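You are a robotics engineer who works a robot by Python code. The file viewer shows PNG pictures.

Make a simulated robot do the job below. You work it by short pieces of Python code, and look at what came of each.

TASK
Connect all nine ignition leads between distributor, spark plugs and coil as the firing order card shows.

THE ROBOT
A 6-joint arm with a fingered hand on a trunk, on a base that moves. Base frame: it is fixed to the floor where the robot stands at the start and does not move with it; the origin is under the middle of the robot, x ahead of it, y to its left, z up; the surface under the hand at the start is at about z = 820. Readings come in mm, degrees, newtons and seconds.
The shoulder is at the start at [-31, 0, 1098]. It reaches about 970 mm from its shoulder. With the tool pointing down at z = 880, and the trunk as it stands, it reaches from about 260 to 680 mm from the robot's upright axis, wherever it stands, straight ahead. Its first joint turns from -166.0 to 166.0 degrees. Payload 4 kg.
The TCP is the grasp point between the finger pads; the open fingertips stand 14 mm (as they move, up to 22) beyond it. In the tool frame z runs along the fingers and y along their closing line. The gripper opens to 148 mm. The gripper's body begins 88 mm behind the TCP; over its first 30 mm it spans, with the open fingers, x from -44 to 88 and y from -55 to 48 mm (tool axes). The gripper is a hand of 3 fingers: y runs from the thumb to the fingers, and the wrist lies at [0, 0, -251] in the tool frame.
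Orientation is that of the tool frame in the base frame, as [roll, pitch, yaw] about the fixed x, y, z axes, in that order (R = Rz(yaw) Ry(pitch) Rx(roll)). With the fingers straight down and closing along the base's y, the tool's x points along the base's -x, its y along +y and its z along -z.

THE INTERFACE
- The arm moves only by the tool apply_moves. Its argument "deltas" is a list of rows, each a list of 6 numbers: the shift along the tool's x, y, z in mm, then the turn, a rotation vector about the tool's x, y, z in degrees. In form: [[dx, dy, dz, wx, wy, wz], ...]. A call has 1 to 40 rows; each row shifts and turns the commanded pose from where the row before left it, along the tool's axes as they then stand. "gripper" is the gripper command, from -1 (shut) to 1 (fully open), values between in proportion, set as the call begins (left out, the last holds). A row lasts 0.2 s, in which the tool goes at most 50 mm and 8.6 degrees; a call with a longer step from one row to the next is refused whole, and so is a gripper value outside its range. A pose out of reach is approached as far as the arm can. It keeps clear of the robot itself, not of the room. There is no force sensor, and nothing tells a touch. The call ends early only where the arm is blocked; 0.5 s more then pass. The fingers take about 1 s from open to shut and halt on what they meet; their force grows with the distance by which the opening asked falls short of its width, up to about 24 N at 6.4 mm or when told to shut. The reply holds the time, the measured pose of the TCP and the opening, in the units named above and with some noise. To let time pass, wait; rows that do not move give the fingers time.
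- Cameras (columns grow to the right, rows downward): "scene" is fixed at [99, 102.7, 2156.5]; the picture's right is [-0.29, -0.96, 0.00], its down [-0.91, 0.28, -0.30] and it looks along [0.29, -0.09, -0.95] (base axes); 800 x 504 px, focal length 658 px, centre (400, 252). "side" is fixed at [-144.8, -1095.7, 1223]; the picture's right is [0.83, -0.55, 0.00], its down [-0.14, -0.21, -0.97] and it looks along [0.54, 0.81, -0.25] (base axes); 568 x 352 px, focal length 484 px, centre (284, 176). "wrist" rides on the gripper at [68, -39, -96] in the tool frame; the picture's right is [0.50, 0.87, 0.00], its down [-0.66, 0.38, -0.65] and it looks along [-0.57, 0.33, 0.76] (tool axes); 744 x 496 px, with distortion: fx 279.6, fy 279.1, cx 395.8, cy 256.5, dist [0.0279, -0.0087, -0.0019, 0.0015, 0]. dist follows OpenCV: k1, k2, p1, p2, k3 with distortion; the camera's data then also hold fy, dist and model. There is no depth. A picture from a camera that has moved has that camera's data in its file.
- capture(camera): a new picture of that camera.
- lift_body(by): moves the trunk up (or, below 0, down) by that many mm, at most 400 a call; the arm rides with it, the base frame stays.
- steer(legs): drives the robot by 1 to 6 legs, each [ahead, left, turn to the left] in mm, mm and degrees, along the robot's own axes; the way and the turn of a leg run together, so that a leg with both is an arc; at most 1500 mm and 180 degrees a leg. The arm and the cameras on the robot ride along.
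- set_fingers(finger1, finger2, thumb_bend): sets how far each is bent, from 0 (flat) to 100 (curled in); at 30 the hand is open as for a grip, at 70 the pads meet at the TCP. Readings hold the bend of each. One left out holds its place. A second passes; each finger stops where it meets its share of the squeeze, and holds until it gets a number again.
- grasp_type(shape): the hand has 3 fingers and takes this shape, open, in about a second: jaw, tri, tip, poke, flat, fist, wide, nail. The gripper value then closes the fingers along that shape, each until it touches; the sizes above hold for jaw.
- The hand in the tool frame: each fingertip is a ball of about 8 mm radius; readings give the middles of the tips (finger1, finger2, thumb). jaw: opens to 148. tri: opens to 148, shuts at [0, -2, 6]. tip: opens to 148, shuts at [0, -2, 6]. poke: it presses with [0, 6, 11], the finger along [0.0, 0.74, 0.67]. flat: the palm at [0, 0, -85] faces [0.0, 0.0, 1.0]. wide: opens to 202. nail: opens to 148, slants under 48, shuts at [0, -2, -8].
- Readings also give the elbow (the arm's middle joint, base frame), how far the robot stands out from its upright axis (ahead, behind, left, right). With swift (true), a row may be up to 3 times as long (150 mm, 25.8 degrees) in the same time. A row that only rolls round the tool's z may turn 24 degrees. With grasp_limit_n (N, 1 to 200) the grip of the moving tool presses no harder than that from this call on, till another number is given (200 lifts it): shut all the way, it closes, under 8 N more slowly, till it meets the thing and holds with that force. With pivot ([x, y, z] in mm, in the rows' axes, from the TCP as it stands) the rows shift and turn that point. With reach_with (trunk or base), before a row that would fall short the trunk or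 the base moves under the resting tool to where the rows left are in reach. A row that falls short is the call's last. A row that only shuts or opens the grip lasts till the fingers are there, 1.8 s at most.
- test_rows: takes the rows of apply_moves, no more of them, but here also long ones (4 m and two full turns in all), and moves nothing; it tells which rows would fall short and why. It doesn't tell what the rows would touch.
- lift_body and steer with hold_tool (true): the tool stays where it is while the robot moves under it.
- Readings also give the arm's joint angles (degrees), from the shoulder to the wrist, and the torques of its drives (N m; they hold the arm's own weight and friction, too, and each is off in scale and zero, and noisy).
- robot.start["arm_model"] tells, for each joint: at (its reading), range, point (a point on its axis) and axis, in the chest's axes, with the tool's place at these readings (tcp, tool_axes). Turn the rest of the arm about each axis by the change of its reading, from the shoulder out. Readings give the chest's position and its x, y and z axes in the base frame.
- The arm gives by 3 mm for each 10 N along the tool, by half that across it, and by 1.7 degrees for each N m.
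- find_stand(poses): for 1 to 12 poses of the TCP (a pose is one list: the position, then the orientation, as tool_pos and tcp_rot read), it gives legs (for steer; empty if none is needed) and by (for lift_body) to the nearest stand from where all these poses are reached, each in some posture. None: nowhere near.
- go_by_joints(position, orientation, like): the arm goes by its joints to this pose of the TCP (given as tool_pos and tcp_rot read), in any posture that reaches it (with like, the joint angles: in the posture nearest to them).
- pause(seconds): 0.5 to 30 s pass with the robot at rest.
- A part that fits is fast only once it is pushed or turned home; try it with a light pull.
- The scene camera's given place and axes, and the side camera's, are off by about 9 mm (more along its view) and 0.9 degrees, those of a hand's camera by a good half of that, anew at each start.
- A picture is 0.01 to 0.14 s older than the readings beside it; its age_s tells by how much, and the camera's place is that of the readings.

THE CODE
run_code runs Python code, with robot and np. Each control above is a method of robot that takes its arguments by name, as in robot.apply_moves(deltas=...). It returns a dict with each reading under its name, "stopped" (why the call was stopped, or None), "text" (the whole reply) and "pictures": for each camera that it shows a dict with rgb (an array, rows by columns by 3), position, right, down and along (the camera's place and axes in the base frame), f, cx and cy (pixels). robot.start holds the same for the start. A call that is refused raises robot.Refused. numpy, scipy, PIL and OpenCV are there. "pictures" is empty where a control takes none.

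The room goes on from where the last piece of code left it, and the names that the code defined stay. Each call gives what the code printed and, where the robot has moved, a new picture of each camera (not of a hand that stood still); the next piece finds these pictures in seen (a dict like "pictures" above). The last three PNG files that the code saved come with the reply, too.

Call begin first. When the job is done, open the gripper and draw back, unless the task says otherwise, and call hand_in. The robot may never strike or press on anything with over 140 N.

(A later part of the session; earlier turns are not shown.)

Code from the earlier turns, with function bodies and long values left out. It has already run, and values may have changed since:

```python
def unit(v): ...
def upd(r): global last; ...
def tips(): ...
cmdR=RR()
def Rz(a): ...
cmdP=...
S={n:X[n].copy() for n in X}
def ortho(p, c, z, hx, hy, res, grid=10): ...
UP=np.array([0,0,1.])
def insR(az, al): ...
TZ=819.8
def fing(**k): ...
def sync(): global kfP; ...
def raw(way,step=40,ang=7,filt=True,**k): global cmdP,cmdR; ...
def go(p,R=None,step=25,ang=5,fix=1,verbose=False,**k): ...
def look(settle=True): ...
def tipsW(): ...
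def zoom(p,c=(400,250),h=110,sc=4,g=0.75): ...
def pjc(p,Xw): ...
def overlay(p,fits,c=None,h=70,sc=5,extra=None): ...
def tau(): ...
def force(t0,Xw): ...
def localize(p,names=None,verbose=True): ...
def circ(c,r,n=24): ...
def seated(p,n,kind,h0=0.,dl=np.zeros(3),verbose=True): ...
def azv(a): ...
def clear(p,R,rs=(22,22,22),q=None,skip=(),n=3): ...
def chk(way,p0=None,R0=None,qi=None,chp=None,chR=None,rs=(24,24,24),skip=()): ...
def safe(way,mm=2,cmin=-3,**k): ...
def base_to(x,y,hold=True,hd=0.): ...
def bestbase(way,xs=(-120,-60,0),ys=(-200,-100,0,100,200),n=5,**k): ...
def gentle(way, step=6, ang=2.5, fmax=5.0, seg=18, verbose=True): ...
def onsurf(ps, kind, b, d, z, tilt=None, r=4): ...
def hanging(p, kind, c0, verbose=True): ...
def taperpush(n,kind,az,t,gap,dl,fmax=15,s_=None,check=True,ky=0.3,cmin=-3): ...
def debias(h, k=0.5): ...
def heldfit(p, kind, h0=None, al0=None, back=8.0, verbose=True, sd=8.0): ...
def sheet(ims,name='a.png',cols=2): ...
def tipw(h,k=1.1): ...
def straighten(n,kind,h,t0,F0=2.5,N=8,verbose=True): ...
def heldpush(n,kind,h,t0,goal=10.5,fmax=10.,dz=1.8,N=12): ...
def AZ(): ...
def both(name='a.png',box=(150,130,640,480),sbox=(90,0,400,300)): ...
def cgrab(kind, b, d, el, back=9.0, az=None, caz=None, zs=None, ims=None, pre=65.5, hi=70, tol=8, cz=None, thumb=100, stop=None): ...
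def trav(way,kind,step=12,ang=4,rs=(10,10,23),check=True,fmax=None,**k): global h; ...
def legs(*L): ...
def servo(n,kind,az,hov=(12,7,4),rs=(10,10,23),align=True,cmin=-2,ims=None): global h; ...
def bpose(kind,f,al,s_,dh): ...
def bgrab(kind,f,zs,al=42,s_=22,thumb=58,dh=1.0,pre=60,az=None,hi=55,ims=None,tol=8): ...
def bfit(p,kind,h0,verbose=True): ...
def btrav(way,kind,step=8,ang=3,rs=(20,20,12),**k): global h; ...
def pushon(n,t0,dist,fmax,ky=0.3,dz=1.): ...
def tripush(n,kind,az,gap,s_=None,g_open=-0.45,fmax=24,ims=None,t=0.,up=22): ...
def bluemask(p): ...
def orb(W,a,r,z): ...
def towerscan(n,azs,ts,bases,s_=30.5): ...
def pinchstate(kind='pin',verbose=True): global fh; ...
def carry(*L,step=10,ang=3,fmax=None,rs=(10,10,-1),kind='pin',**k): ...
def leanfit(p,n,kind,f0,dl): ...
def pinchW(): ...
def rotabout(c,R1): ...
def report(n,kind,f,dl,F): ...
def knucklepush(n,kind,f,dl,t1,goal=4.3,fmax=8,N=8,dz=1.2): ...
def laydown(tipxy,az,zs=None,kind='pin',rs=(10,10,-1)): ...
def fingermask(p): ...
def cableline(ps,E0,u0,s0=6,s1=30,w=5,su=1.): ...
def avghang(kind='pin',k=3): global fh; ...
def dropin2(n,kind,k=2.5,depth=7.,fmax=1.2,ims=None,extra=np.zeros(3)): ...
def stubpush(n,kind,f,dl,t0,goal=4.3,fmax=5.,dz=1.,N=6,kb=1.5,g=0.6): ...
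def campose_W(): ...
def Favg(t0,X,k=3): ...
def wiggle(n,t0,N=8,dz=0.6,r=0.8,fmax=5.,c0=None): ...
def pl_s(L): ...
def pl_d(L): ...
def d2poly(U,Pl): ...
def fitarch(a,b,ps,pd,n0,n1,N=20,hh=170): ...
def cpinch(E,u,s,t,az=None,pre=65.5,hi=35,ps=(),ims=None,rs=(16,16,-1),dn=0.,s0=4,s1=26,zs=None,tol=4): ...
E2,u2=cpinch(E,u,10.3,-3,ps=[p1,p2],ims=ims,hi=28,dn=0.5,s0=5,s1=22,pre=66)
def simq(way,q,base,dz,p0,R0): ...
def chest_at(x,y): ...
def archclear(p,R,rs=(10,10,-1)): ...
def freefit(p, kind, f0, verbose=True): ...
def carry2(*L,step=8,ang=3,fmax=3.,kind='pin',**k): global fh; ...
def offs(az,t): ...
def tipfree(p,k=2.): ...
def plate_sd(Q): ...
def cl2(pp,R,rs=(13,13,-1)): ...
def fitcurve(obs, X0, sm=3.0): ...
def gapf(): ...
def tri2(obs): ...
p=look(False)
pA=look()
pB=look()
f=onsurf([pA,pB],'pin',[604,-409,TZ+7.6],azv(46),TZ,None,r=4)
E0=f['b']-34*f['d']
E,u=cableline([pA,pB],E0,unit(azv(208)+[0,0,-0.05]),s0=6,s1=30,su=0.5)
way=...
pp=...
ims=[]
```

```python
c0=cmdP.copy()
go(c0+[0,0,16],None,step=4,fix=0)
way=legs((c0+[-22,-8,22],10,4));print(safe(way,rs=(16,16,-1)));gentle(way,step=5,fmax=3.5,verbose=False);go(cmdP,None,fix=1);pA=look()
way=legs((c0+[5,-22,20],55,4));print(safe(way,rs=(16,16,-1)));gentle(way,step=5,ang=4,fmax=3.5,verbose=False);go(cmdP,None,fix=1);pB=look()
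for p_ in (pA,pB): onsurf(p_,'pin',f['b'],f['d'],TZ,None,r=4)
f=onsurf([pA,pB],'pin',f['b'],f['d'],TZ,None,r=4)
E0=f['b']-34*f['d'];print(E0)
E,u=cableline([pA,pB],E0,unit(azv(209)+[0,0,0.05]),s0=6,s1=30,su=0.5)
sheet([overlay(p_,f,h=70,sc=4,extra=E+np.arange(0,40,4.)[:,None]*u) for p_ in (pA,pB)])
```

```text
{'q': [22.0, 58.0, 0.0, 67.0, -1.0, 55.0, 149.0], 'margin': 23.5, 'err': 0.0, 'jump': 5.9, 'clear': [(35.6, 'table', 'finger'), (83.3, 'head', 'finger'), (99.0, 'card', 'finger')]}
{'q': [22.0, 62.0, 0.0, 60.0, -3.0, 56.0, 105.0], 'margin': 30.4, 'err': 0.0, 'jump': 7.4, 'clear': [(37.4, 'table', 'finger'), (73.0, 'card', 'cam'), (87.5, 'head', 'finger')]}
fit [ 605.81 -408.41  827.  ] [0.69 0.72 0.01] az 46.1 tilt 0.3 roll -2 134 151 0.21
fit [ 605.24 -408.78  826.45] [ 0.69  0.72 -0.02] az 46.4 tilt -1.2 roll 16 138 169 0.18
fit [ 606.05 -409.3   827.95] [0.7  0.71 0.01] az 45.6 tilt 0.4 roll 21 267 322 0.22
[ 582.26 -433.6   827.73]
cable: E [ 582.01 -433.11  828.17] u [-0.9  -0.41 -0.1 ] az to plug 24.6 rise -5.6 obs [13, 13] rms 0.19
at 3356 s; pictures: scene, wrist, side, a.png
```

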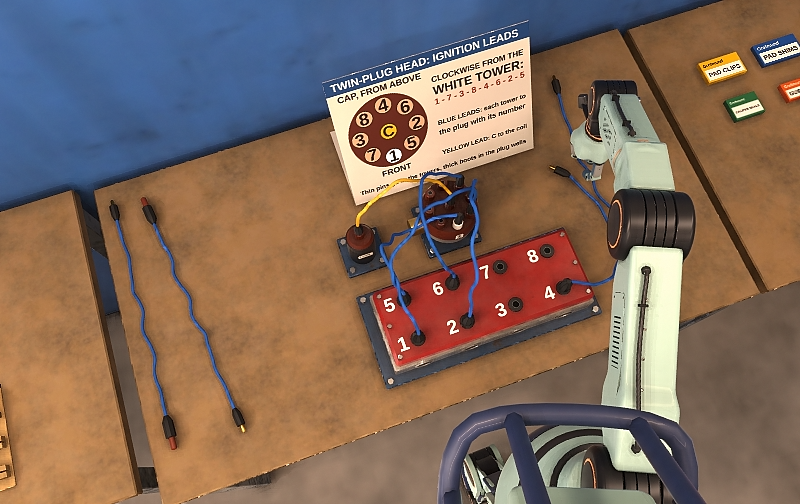

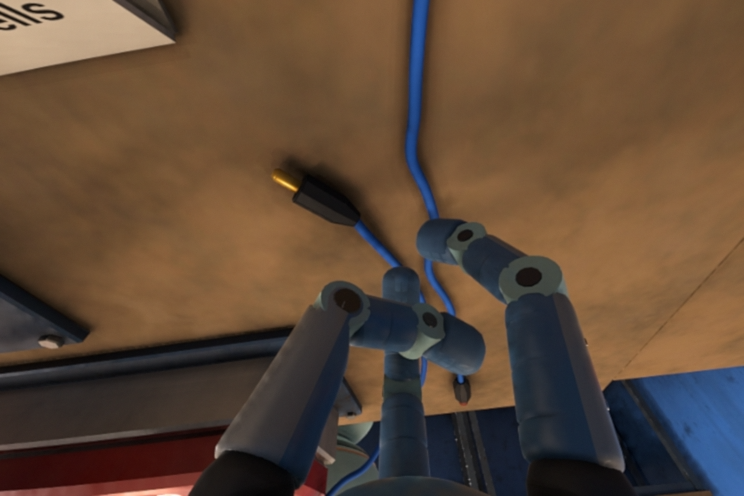

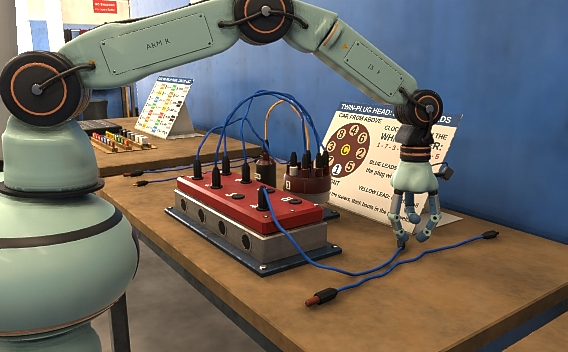

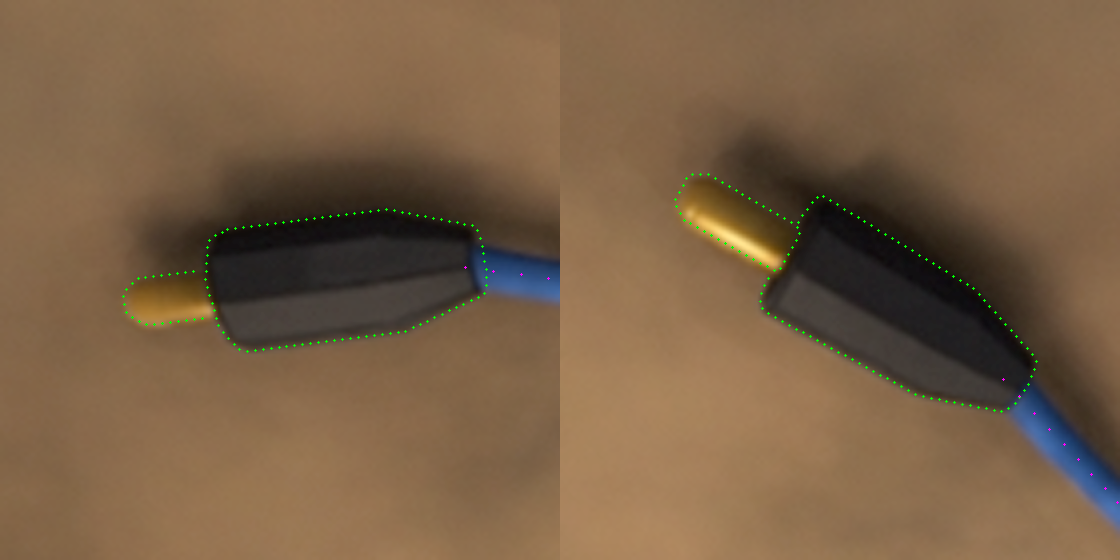

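```python
ims=[]
E2,u2=cpinch(E,u,10,4,hi=35,ps=[pA,pB],ims=ims,dn=0.8)
print(pinchW()-E2,pinchW()[2]-TZ)
p=look();ims.append(zoom(p,(400,240),55,4))
go(cmdP+[0,0,6],None,step=1.5,fix=0);print(gapf());go(cmdP+[0,0,24]+azv(45)*6,None,step=3,fix=0);print(gapf())
p=look();ims.append(zoom(p,(400,240),55,4))
sheet(ims,'a.png',3)
```

```text
bend [65.0, 65.0, 100.0] tips [[15.5, 9.3, 6.3], [-15.2, 8.1, 6.4], [-0.4, 27.2, -38.0]]
{'q': [20.0, 65.0, 0.0, 60.0, -2.0, 54.0, 136.0], 'margin': 35.7, 'err': 0.0, 'jump': 8.0, 'clear': [(0.5, 'table', 'finger'), (75.6, 'card', 'finger'), (76.5, 'head', 'finger')]}
cable: E [ 582.11 -433.32  828.15] u [-0.91 -0.41 -0.08] az to plug 24.2 rise -4.7 obs [12, 12, 6] rms 0.32
down True [ 0.12 -0.16  1.07] left 0.0
[0.   0.09 2.  ]
bend [68.0, 70.0, 100.0] tips [[11.3, 2.2, 5.8], [-6.9, 1.9, 7.1], [0.1, 27.0, -41.3]]
gap 18.2 [-0.82  0.36  2.17]
[-6.31 -5.24 -0.05] 8.295719842081553
18.248835579291082
18.248835579291082
at 3375 s; pictures: scene, wrist, side, a.png
```

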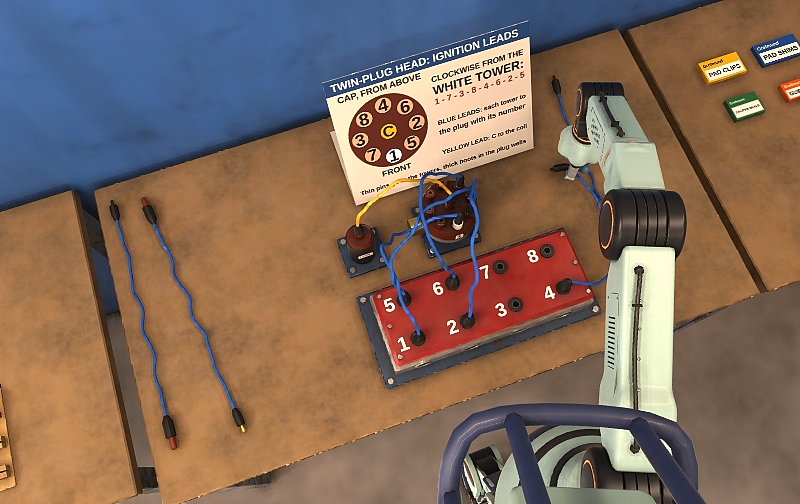

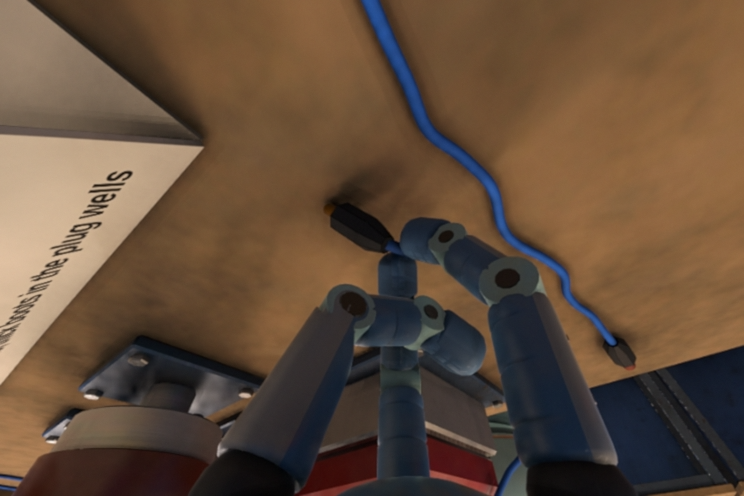

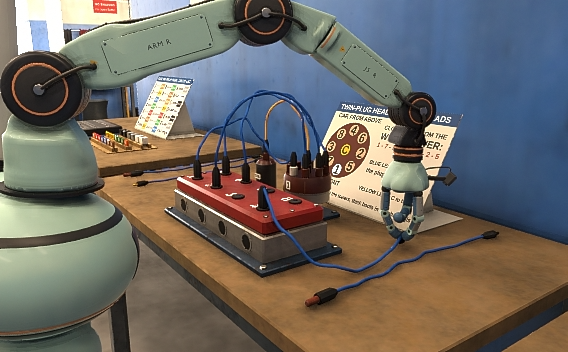

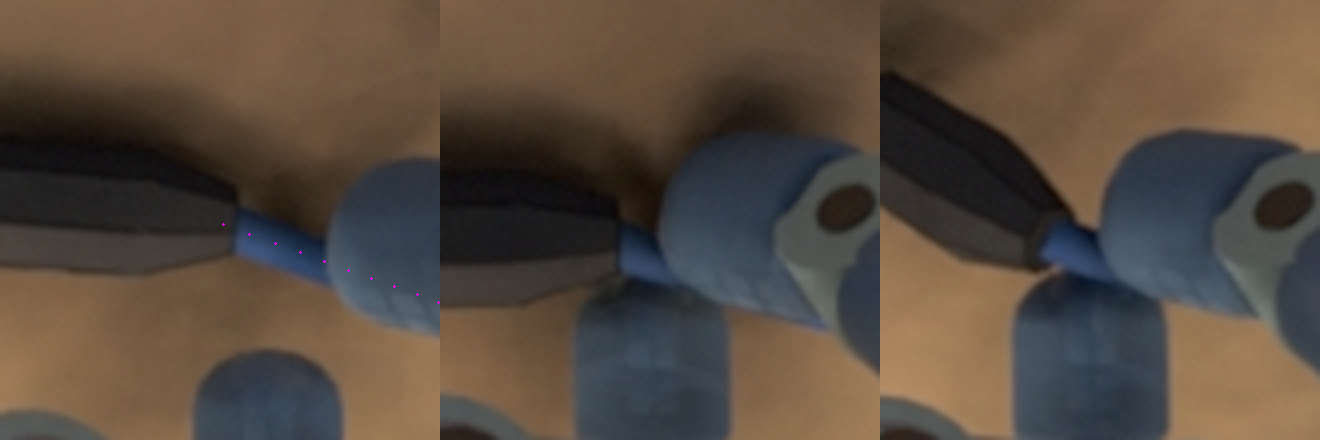

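```python
ims=[]
for tgt in ((cmdP+[14,10,40],26,4),(np.array([640.,-390,980]),32,5)):
    way=legs(tgt);print(safe(way,rs=(10,10,-1)))
    ok=gentle(way,step=4,seg=18,fmax=3.2);p=look();print(ok,gapf())
    fh=hanging(p,'pin',pinchW()+azv(AZ())*9+[0,0,2]);fh['eT']=cmdR.T@(fh['end']-cmdP);ims.append(overlay(p,fh,c=(390,230),h=60,sc=4))
    if not ok or gapf()<16.3: break
sheet(ims)
```

```text
{'q': [19.0, 60.0, 0.0, 57.0, -2.0, 62.0, 136.0], 'margin': 35.6, 'err': 0.0, 'jump': 3.0, 'clear': [(50.9, 'table', 'finger'), (86.8, 'card', 'finger'), (105.4, 'head', 'finger')]}
felt [0.4, 0.3, 0.7]
True 18.248835579291082
hang: tip [ 604.42 -415.14  844.57] d [ 0.01  0.01 -1.  ] end [ 603.75 -415.87  894.86] end-pinch [ 9.13  7.38 -3.96] 102 110 0.18
{'q': [15.0, 63.0, 0.0, 37.0, -3.0, 79.0, 134.0], 'margin': 35.1, 'err': 0.0, 'jump': 6.7, 'clear': [(61.3, 'card', 'cam'), (90.4, 'table', 'finger'), (125.3, 'head', 'finger')]}
felt [0.4, 0.1, 0.9, 0.4, 0.3, 0.2]
True 18.248835579291082
hang: tip [ 647.73 -382.76  920.85] d [ 0.    0.04 -1.  ] end [ 647.69 -385.01  971.1 ] end-pinch [ 8.69  7.95 -3.54] 96 109 0.26
at 3393 s; pictures: scene, wrist, side, a.png
```

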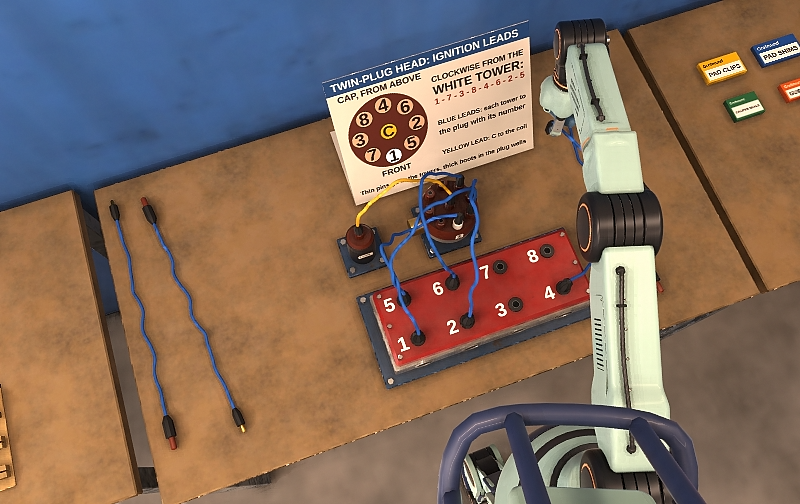

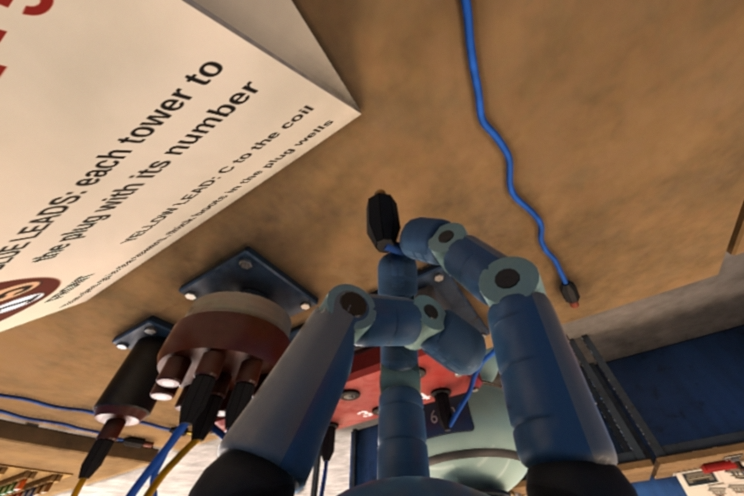

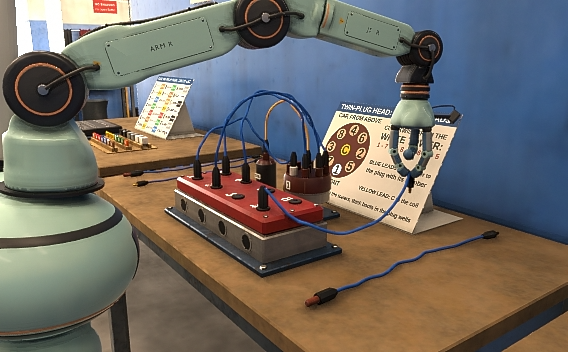

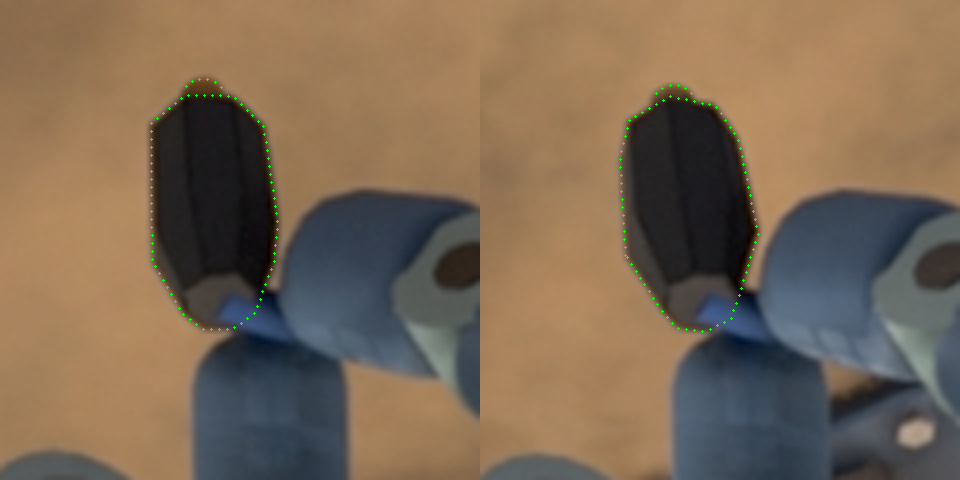

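```python
n='T4'
p,g=carry((np.array([650.,-300,1030]),55,6),(np.array([640.,-215,1035]),78,8),(np.array([622.,-155,1030]),88,8),step=6,ang=3,fmax=3.2)
sheet([overlay(p,g,c=(390,230),h=90,sc=4)],'a.png',1)
```

```text
{'q': [-7.0, 47.0, 0.0, 60.0, -9.0, 70.0, 102.0], 'margin': 34.2, 'err': 0.0, 'jump': 3.6, 'clear': [(26.2, 'plug T6', 'finger'), (51.0, 'plug T2', 'finger'), (51.2, 'card', 'cam')]}
az 55 al 75 yaw -10 len 12.3 d [-0.01  0.03] 92 gap 18.2 res 0.2
az 78 al 83 yaw -6 len 12.0 d [-0.04 -0.01] 94 gap 18.2 res 0.1
az 88 al 94 yaw -4 len 12.6 d [ 0.01 -0.  ] 88 gap 18.2 res 0.2
at 3420 s; pictures: scene, wrist, side, a.png
```

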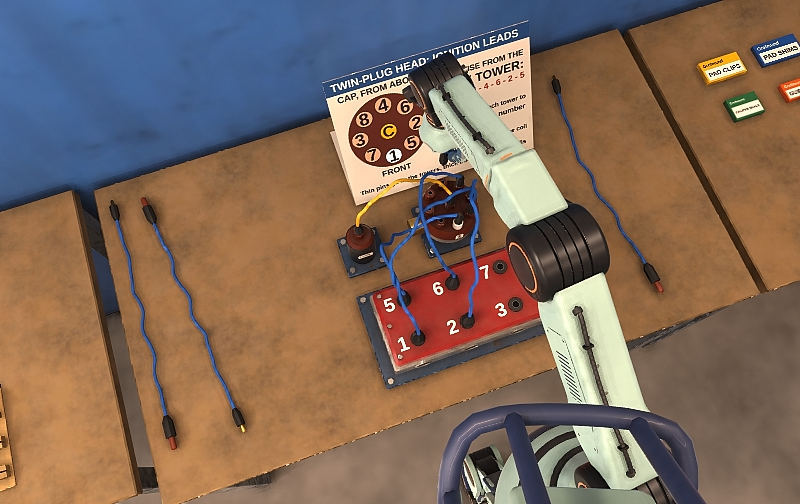

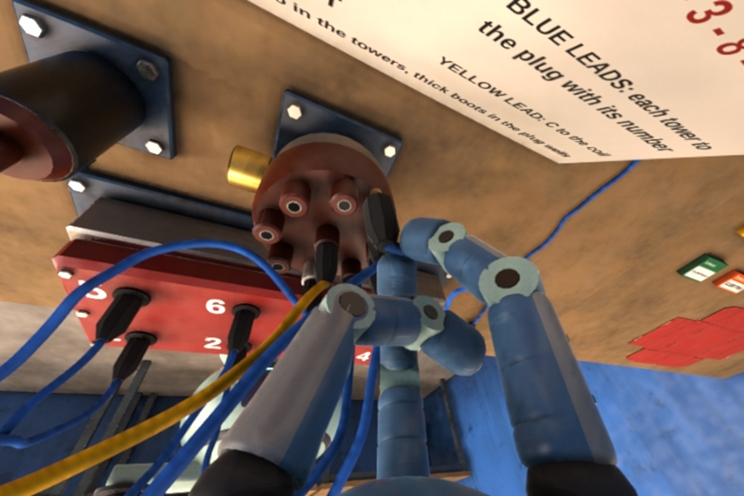

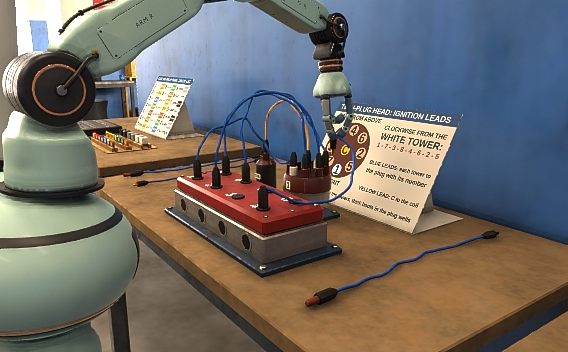

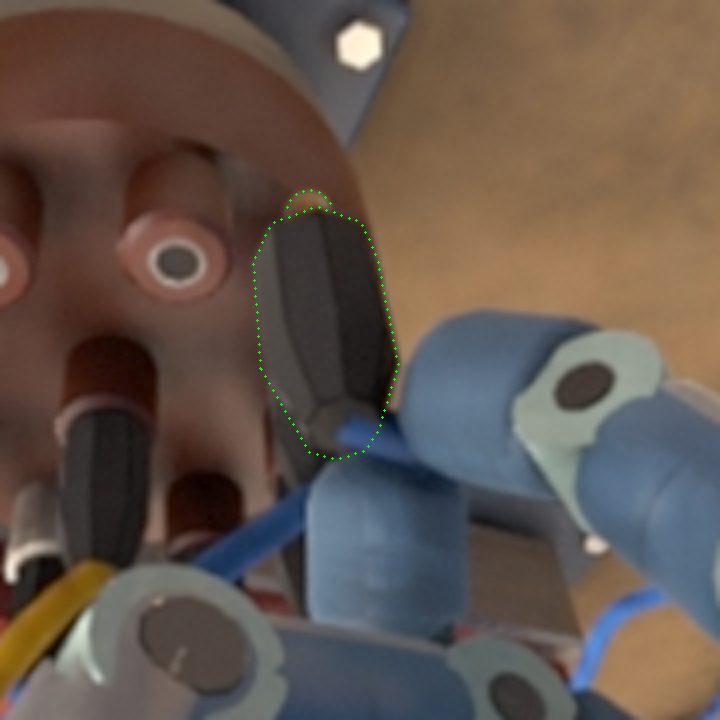

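```python
dl=localize(p);tip=tipfree(p,3.);off=tip-cmdP
way=[(S[n]-dl+[6,0,13]-off,cmdR.copy()),(S[n]-dl+[0,0,9]-off,cmdR.copy())];print(safe(way,rs=(10,10,-1)),archclear(*way[-1]))
print(gentle(way,step=3,seg=10,fmax=3));go(cmdP,None,fix=1);upd(robot.pause(seconds=1))
p,g=pinchstate();dl=localize(p);tg=S[n]-dl;print(tipfree(p,3.)-tg,fh['end']-pinchW(),tips())
sheet([overlay(p,g,c=(390,220),h=60,sc=6,extra=np.vstack([circ(tg,4),tg+np.arange(0,12,2.)[:,None]*UP]))],'a.png',1)
```

```text
rings [] -> true minus believed [0. 0. 0.]
{'q': [-8.0, 43.0, 0.0, 71.0, -10.0, 64.0, 105.0], 'margin': 49.9, 'err': 0.0, 'jump': 8.3, 'clear': [(8.3, 'plug T6', 'finger'), (23.3, 'plug TC', 'finger'), (29.0, 'plug T2', 'finger')]} [(-9, '6', 'f2'), (5, '2', 'f2'), (20, '5', 'f2')]
felt [0.6, 0.5, 0.3, 0.1]
True
az 88 al 114 yaw 15 len 16.7 d [-0.08 -0.03] 76 gap 18.2 res 0.4
rings [('T3', [-0.9, 0.8]), ('T4', [-0.8, 0.9]), ('T8', [-0.9, 0.8])] -> true minus believed [ 0.75 -0.83 -0.08]
[ 1.61  1.23 13.88] [ 5.02 15.33  4.33] [[ 11.3   2.2   5.8]
 [ -6.9   1.9   7.1]
 [  0.7  28.3 -41. ]]
at 3430 s; pictures: scene, wrist, side, a.png
```

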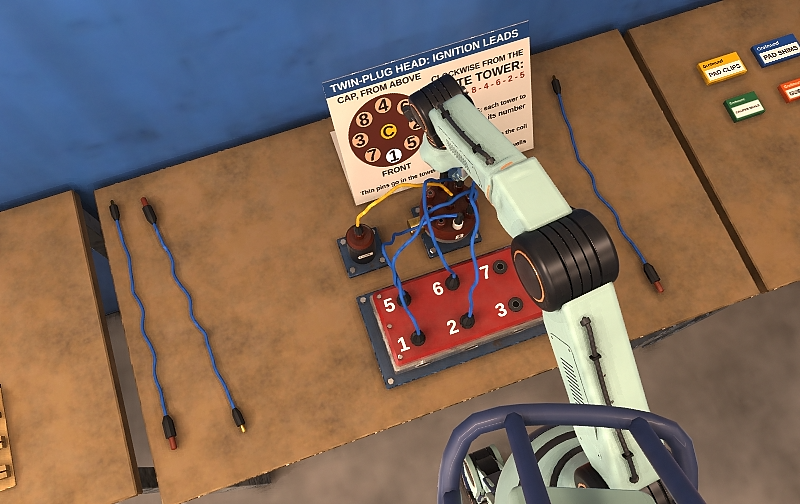

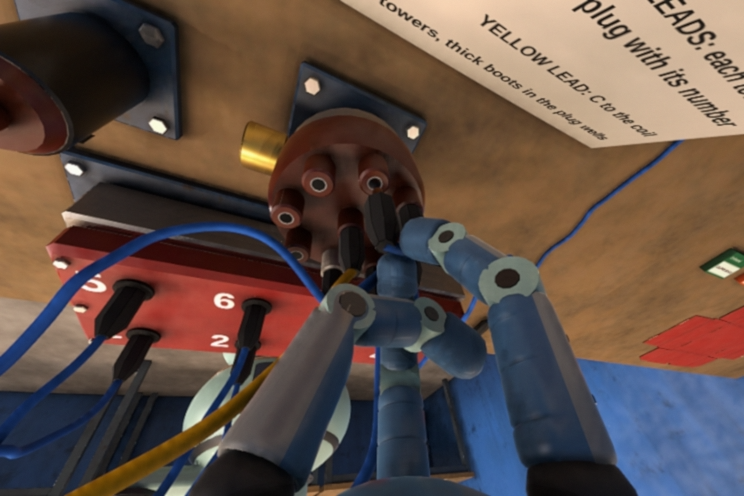

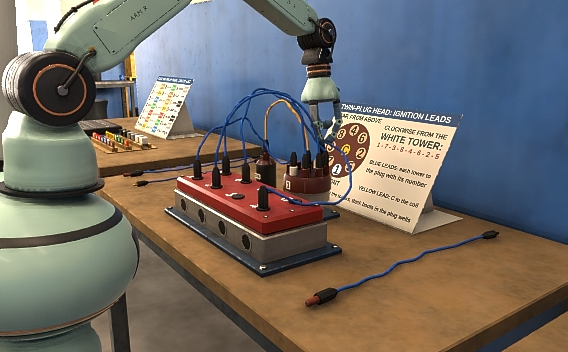

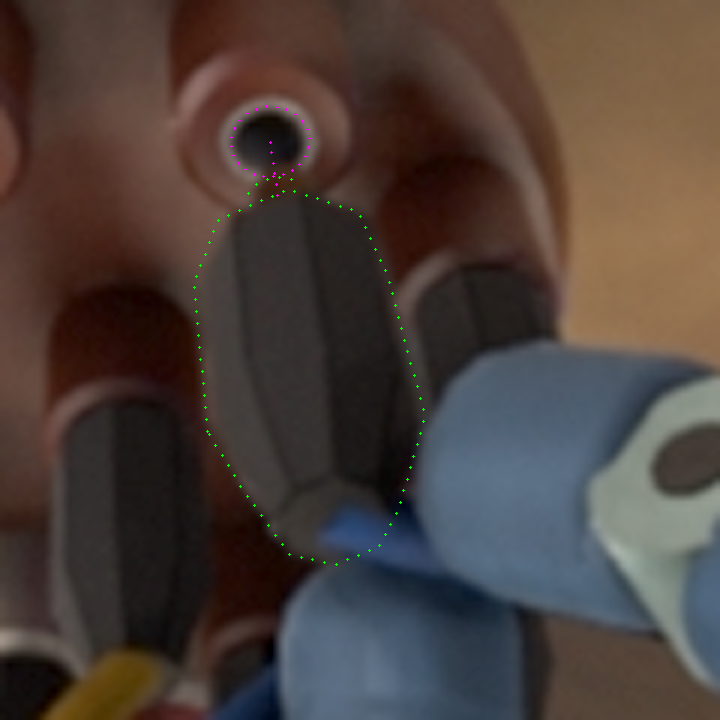

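```python
ray=unit(cmdP+off-p['position']);off2=off+ray*0.7;p1=tg-off2;ims=[]
def shot(p,h=40,sc=6,fits=[]): return overlay(p,fits,c=pjc(p,tg[None]+[0,0,12])[0],h=h,sc=sc,extra=np.vstack([circ(tg,4),tg+np.arange(0,12,2.)[:,None]*UP]))
go(p1+[0,0,5.5],None,step=1.2,fix=0);go(p1+[0,0,3.5],None,step=1,fix=1);upd(robot.pause(seconds=1.5));t0=tau();p=look(False);ims.append(shot(p));log=[]
for z in np.arange(2.,-5.1,-1.):
    raw([(p1+[0,0,z],None)],2,1,filt=False);F=force(t0,tg+[0,0,40]);log.append('%.0f:%.1f g%.0f'%(-z,F[2],gapf()))
    if z in (0,-2): p=look(False);ims.append(shot(p))
    if F[2]>1.4 or np.linalg.norm(F[:2])>3 or gapf()<17: break
print(log,F);p=look(False);ims.append(shot(p));sheet(ims)
```

```text
['-2:0.1 g18', '-1:0.4 g18', '-0:0.7 g18', '1:0.8 g18', '2:1.0 g18', '3:0.8 g18', '4:1.1 g18', '5:0.8 g18'] [-0.35  0.03  0.82]
at 3440 s; pictures: scene, wrist, side, a.png
```

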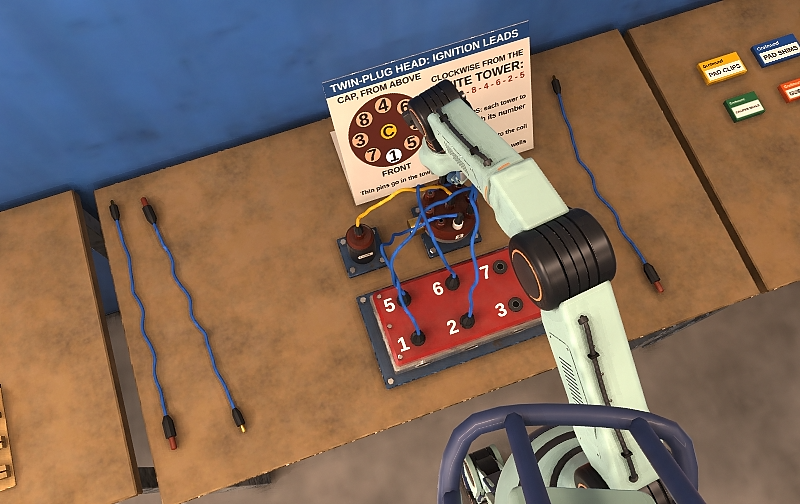

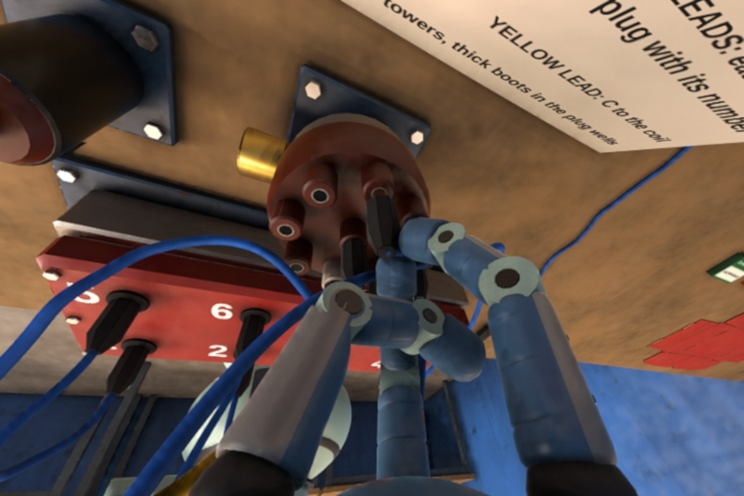

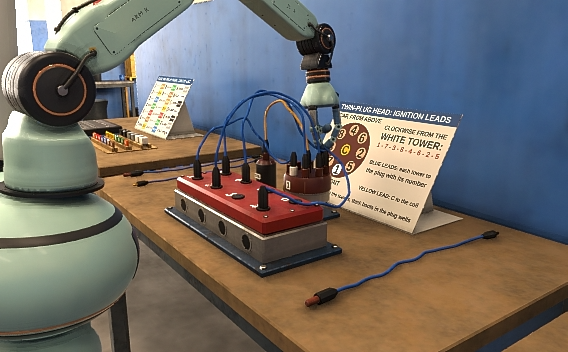

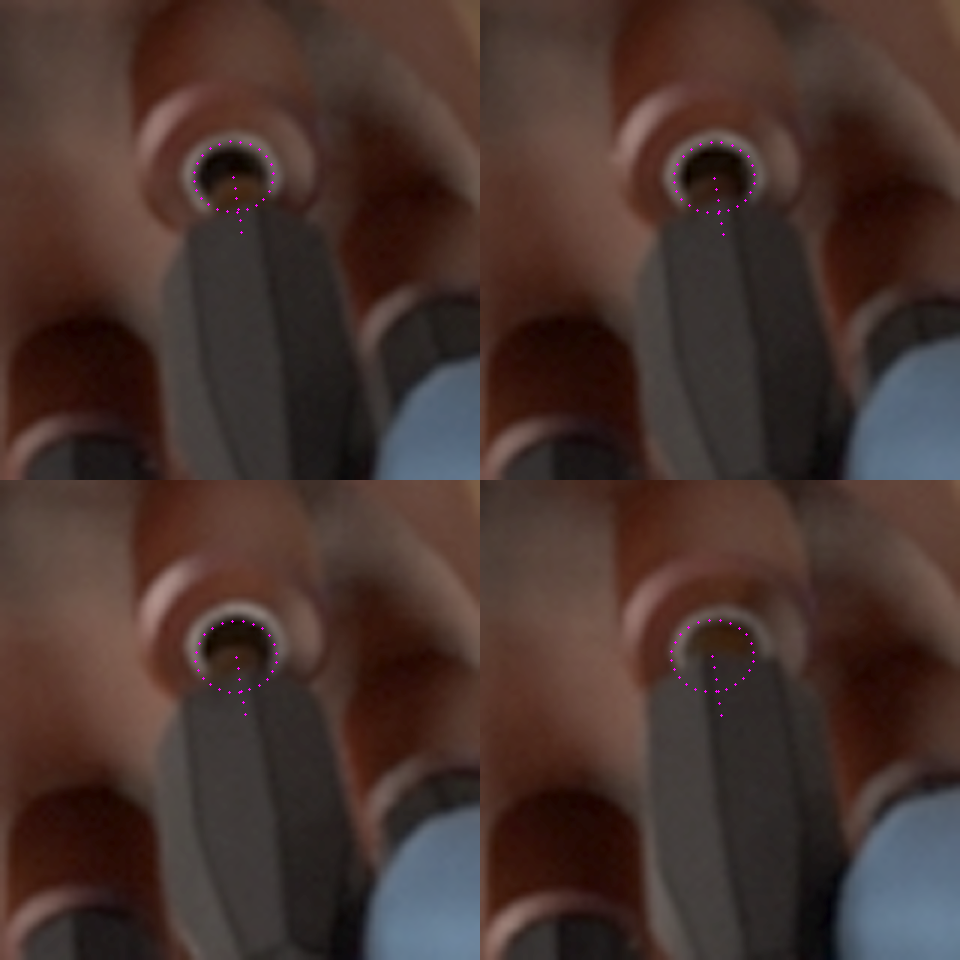

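```python
F=wiggle(n,t0,9,dz=0.7,r=0.6,fmax=5)
p=look(False);dl=localize(p);f=seated(p,n,'pin',5,dl);print(gapf(),tips())
sheet([shot(p,50,5),shot(p,50,5,[f])])
```

```text
43.3:1.0(-0.3,0.1)g18 42.6:0.9(0.2,-0.7)g18 41.9:1.3(-0.2,0.2)g18 41.2:1.2(0.3,-0.9)g18 40.5:1.7(-0.2,-0.0)g18 39.8:1.4(-0.3,0.3)g18 38.9:2.1(-0.2,-0.8)g17 37.9:3.5(-0.5,-1.6)g17 36.9:4.2(-0.8,-1.8)g17
rings [('T3', [1.4, 1.7]), ('T8', [0.8, 1.8])] -> true minus believed [-0.42 -1.58  0.77]
T4 gap 7.1 dir [-0.07 -0.05 -1.  ] 74 112
17.023219436992523 [[ 13.5  -0.8   6.1]
 [ -3.2  -3.5   8. ]
 [  0.3  28.1 -40.6]]
at 3452 s; pictures: scene, wrist, side, a.png
```

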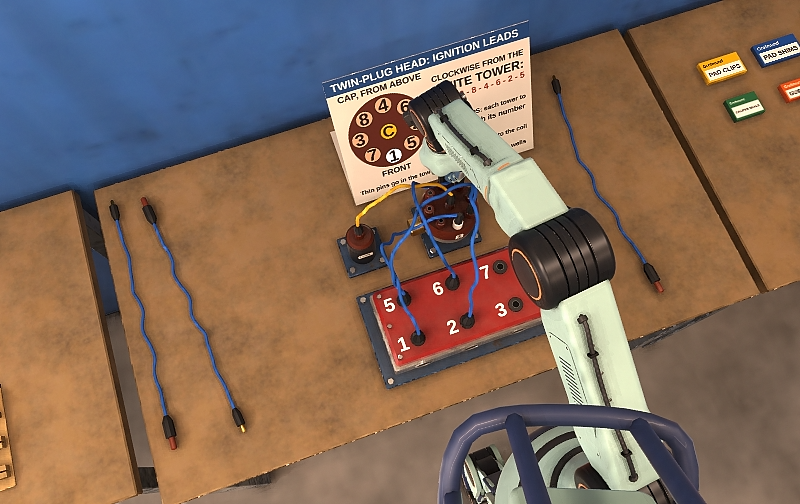

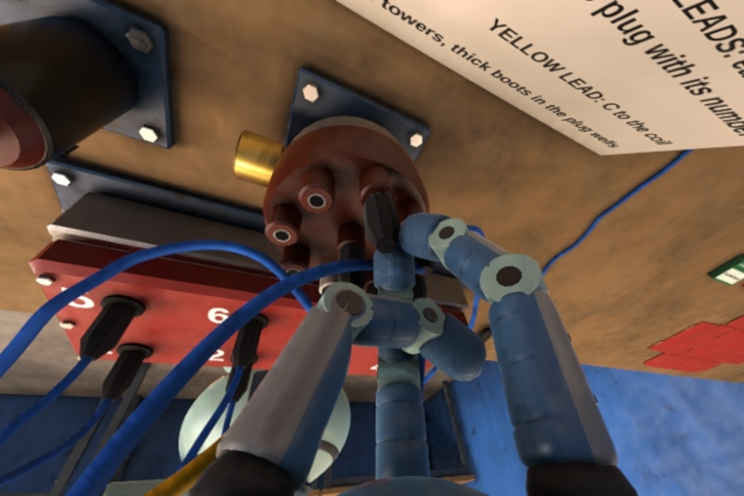

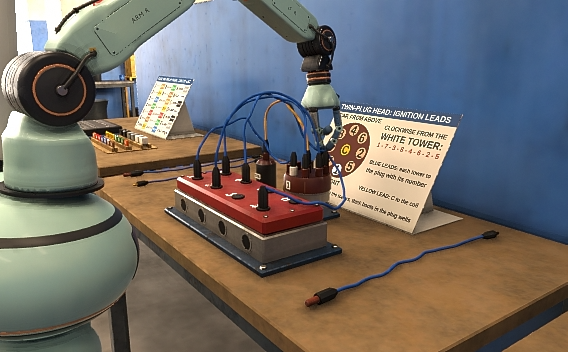

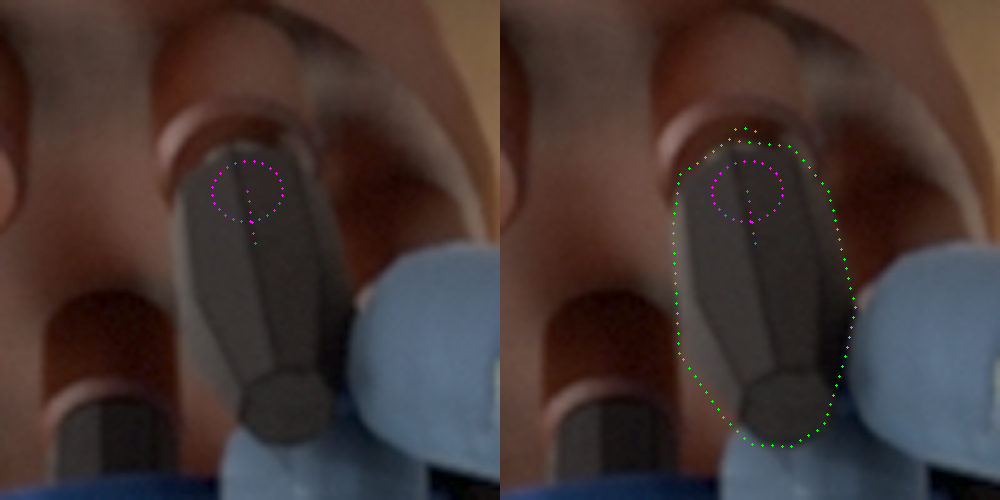

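```python
for dv in ([-1,-1,0],[-1,-0.8,-0.4],[0,0,-0.6],[0.5,0.3,-0.6]):
    raw([(cmdP+dv,None)],1.5,1,filt=False);F=Favg(t0,S[n]+[0,0,45],1);print(F,gapf(),tips()[:2].tolist())
    if gapf()<16.6 or F[2]>6.5: break
p=look(False);dl=localize(p);f=seated(p,n,'pin',5,dl)
sheet([shot(p,50,5),shot(p,50,5,[f])])
```

```text
[-0.77 -1.61  4.39] 17.023219436992523 [[13.5, -0.8, 6.1], [-3.2, -3.5, 8.0]]
[-0.45 -1.11  3.1 ] 17.023219436992523 [[13.5, -0.8, 6.1], [-3.2, -3.5, 8.0]]
[-1.72 -1.97  3.27] 12.491997438360288 [[9.9, 2.2, 5.4], [-0.7, -4.1, 7.4]]
rings [('T3', [1.2, 1.5]), ('T8', [1.0, 1.5])] -> true minus believed [-0.56 -1.41  0.61]
T4 gap 5.7 dir [-0.07 -0.04 -1.  ] 85 115
at 3455 s; pictures: scene, wrist, side, a.png
```

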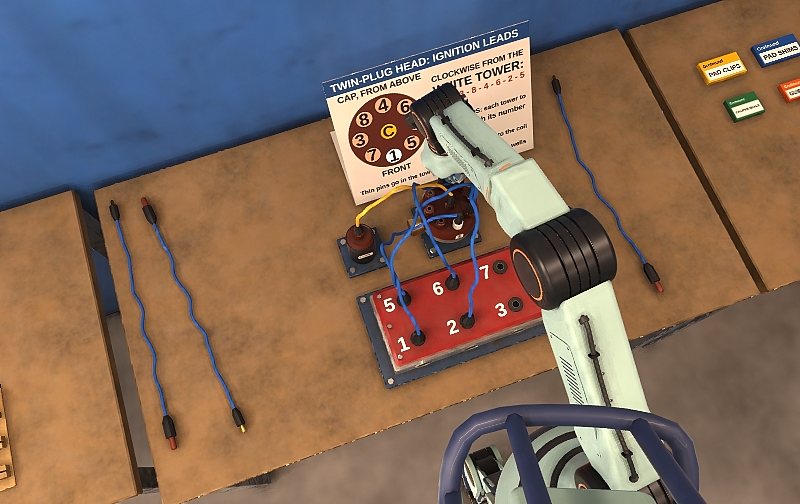

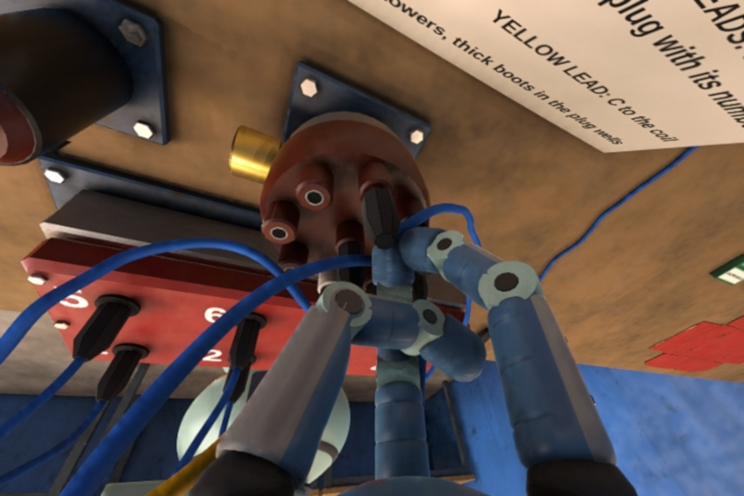

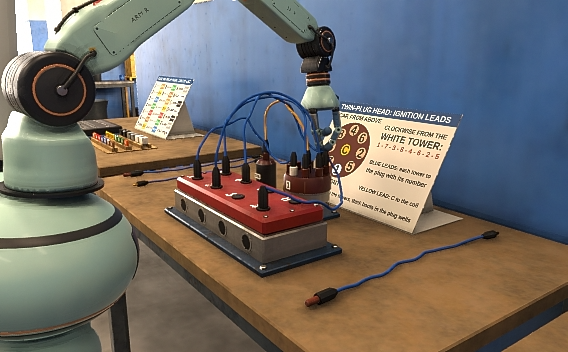

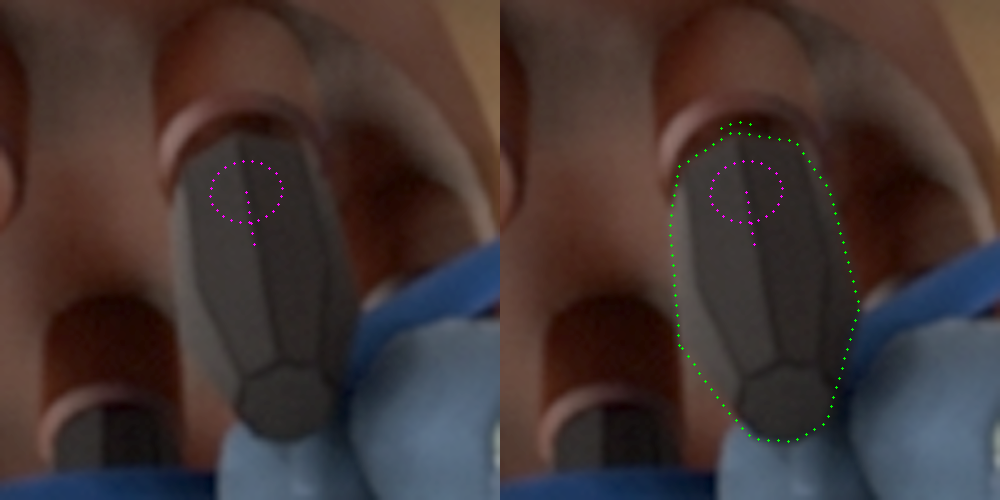

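```python
fing(finger1=64,finger2=64);raw([(cmdP+[0,0,1.5],None)],1.5,1,filt=False);sync()
p=look();dl=localize(p);f=seated(p,n,'pin',5,dl);print(force(t0,S[n]+[0,0,45]),tipsW()-S[n])
sheet([shot(p,50,5),shot(p,50,5,[f])])
```

```text
bend [64.0, 69.0, 100.0] tips [[15.0, 8.2, 5.7], [-10.9, 5.1, 4.9], [-0.4, 28.4, -38.5]]
rings [('T3', [-0.5, 0.0]), ('T8', [-0.5, 0.0])] -> true minus believed [ 0.32 -0.02 -0.17]
T4 gap 6.3 dir [-0.04 -0.04 -1.  ] 78 118
[ 2.39  1.49 -1.29] [[  9.69 -19.79  38.72]
 [-17.   -16.37  40.21]
 [ -6.12 -33.15  84.82]]
at 3458 s; pictures: scene, wrist, side, a.png
```

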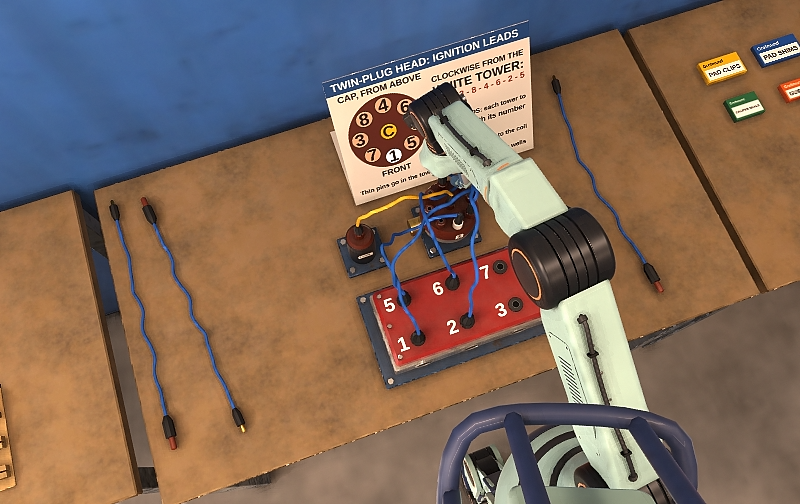

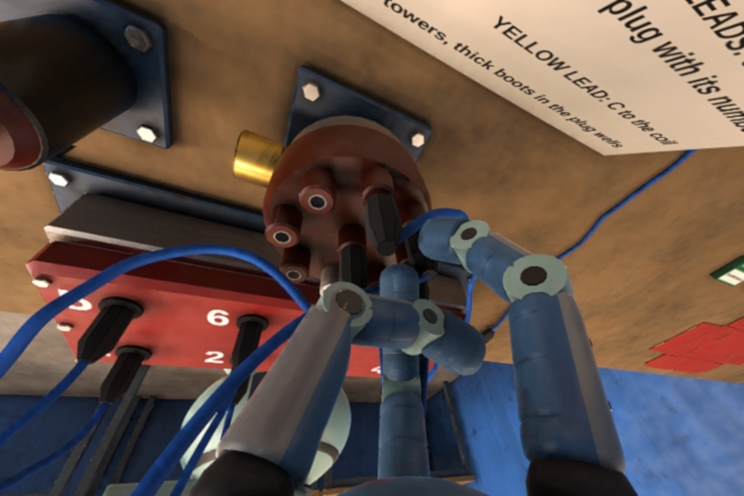

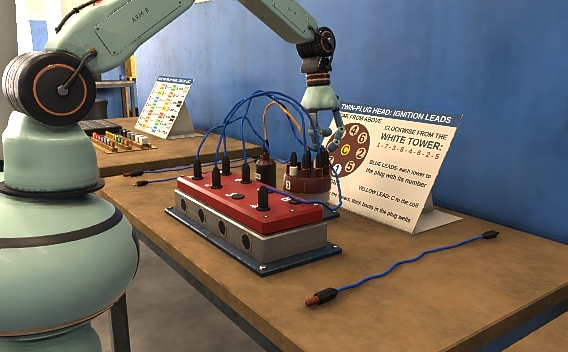

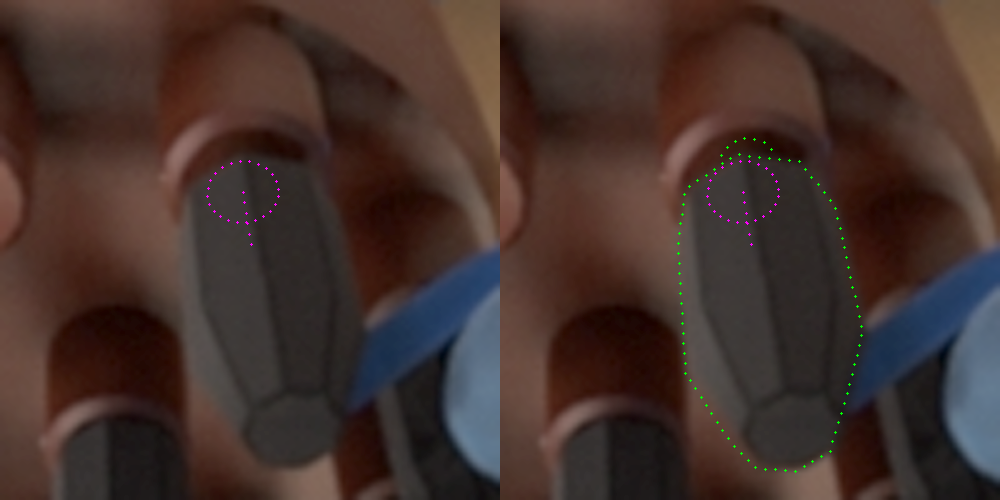

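```python
go(cmdP+[2.5,5,1.5],None,step=1.5,fix=0);fing(finger1=64,finger2=64)
dl2=dl+np.array([-1,-1,0])*0.8
p=taperpush(n,'pin',84,10,6,dl2,fmax=16)
sheet([shot(p,60,5)],'a.png',1)
```

```text
bend [64.0, 66.0, 100.0] tips [[15.0, 8.2, 5.7], [-13.8, 9.2, 5.2], [0.5, 29.3, -38.3]]
{'q': [-10.0, 47.0, 0.0, 68.0, -12.0, 64.0, 112.0], 'margin': 50.0, 'err': 0.0, 'jump': 5.8, 'clear': [(2.1, 'plug TC', 'finger'), (15.4, 'plug T6', 'finger'), (20.3, 'towers', 'finger')]}
bend [67.0, 67.0, 100.0] tips [[10.4, 4.9, 7.8], [-11.2, 5.2, 7.7], [-0.1, 28.2, -39.3]]
1.5:6.3 3.0:7.9 4.5:10.3 6.0:9.4 7.5:7.7 9.0:9.5 10.5:11.2 12.0:9.3 13.5:11.1 15.0:13.1 16.5:14.3 18.0:17.9 [ 1.33 -5.98 17.86] lat [ 0.26 -3.    0.  ] [[11.3, 3.7, 7.8], [-10.5, 4.4, 8.3], [-0.4, 28.5, -41.0]]
at 3471 s; pictures: scene, wrist, side, a.png
```

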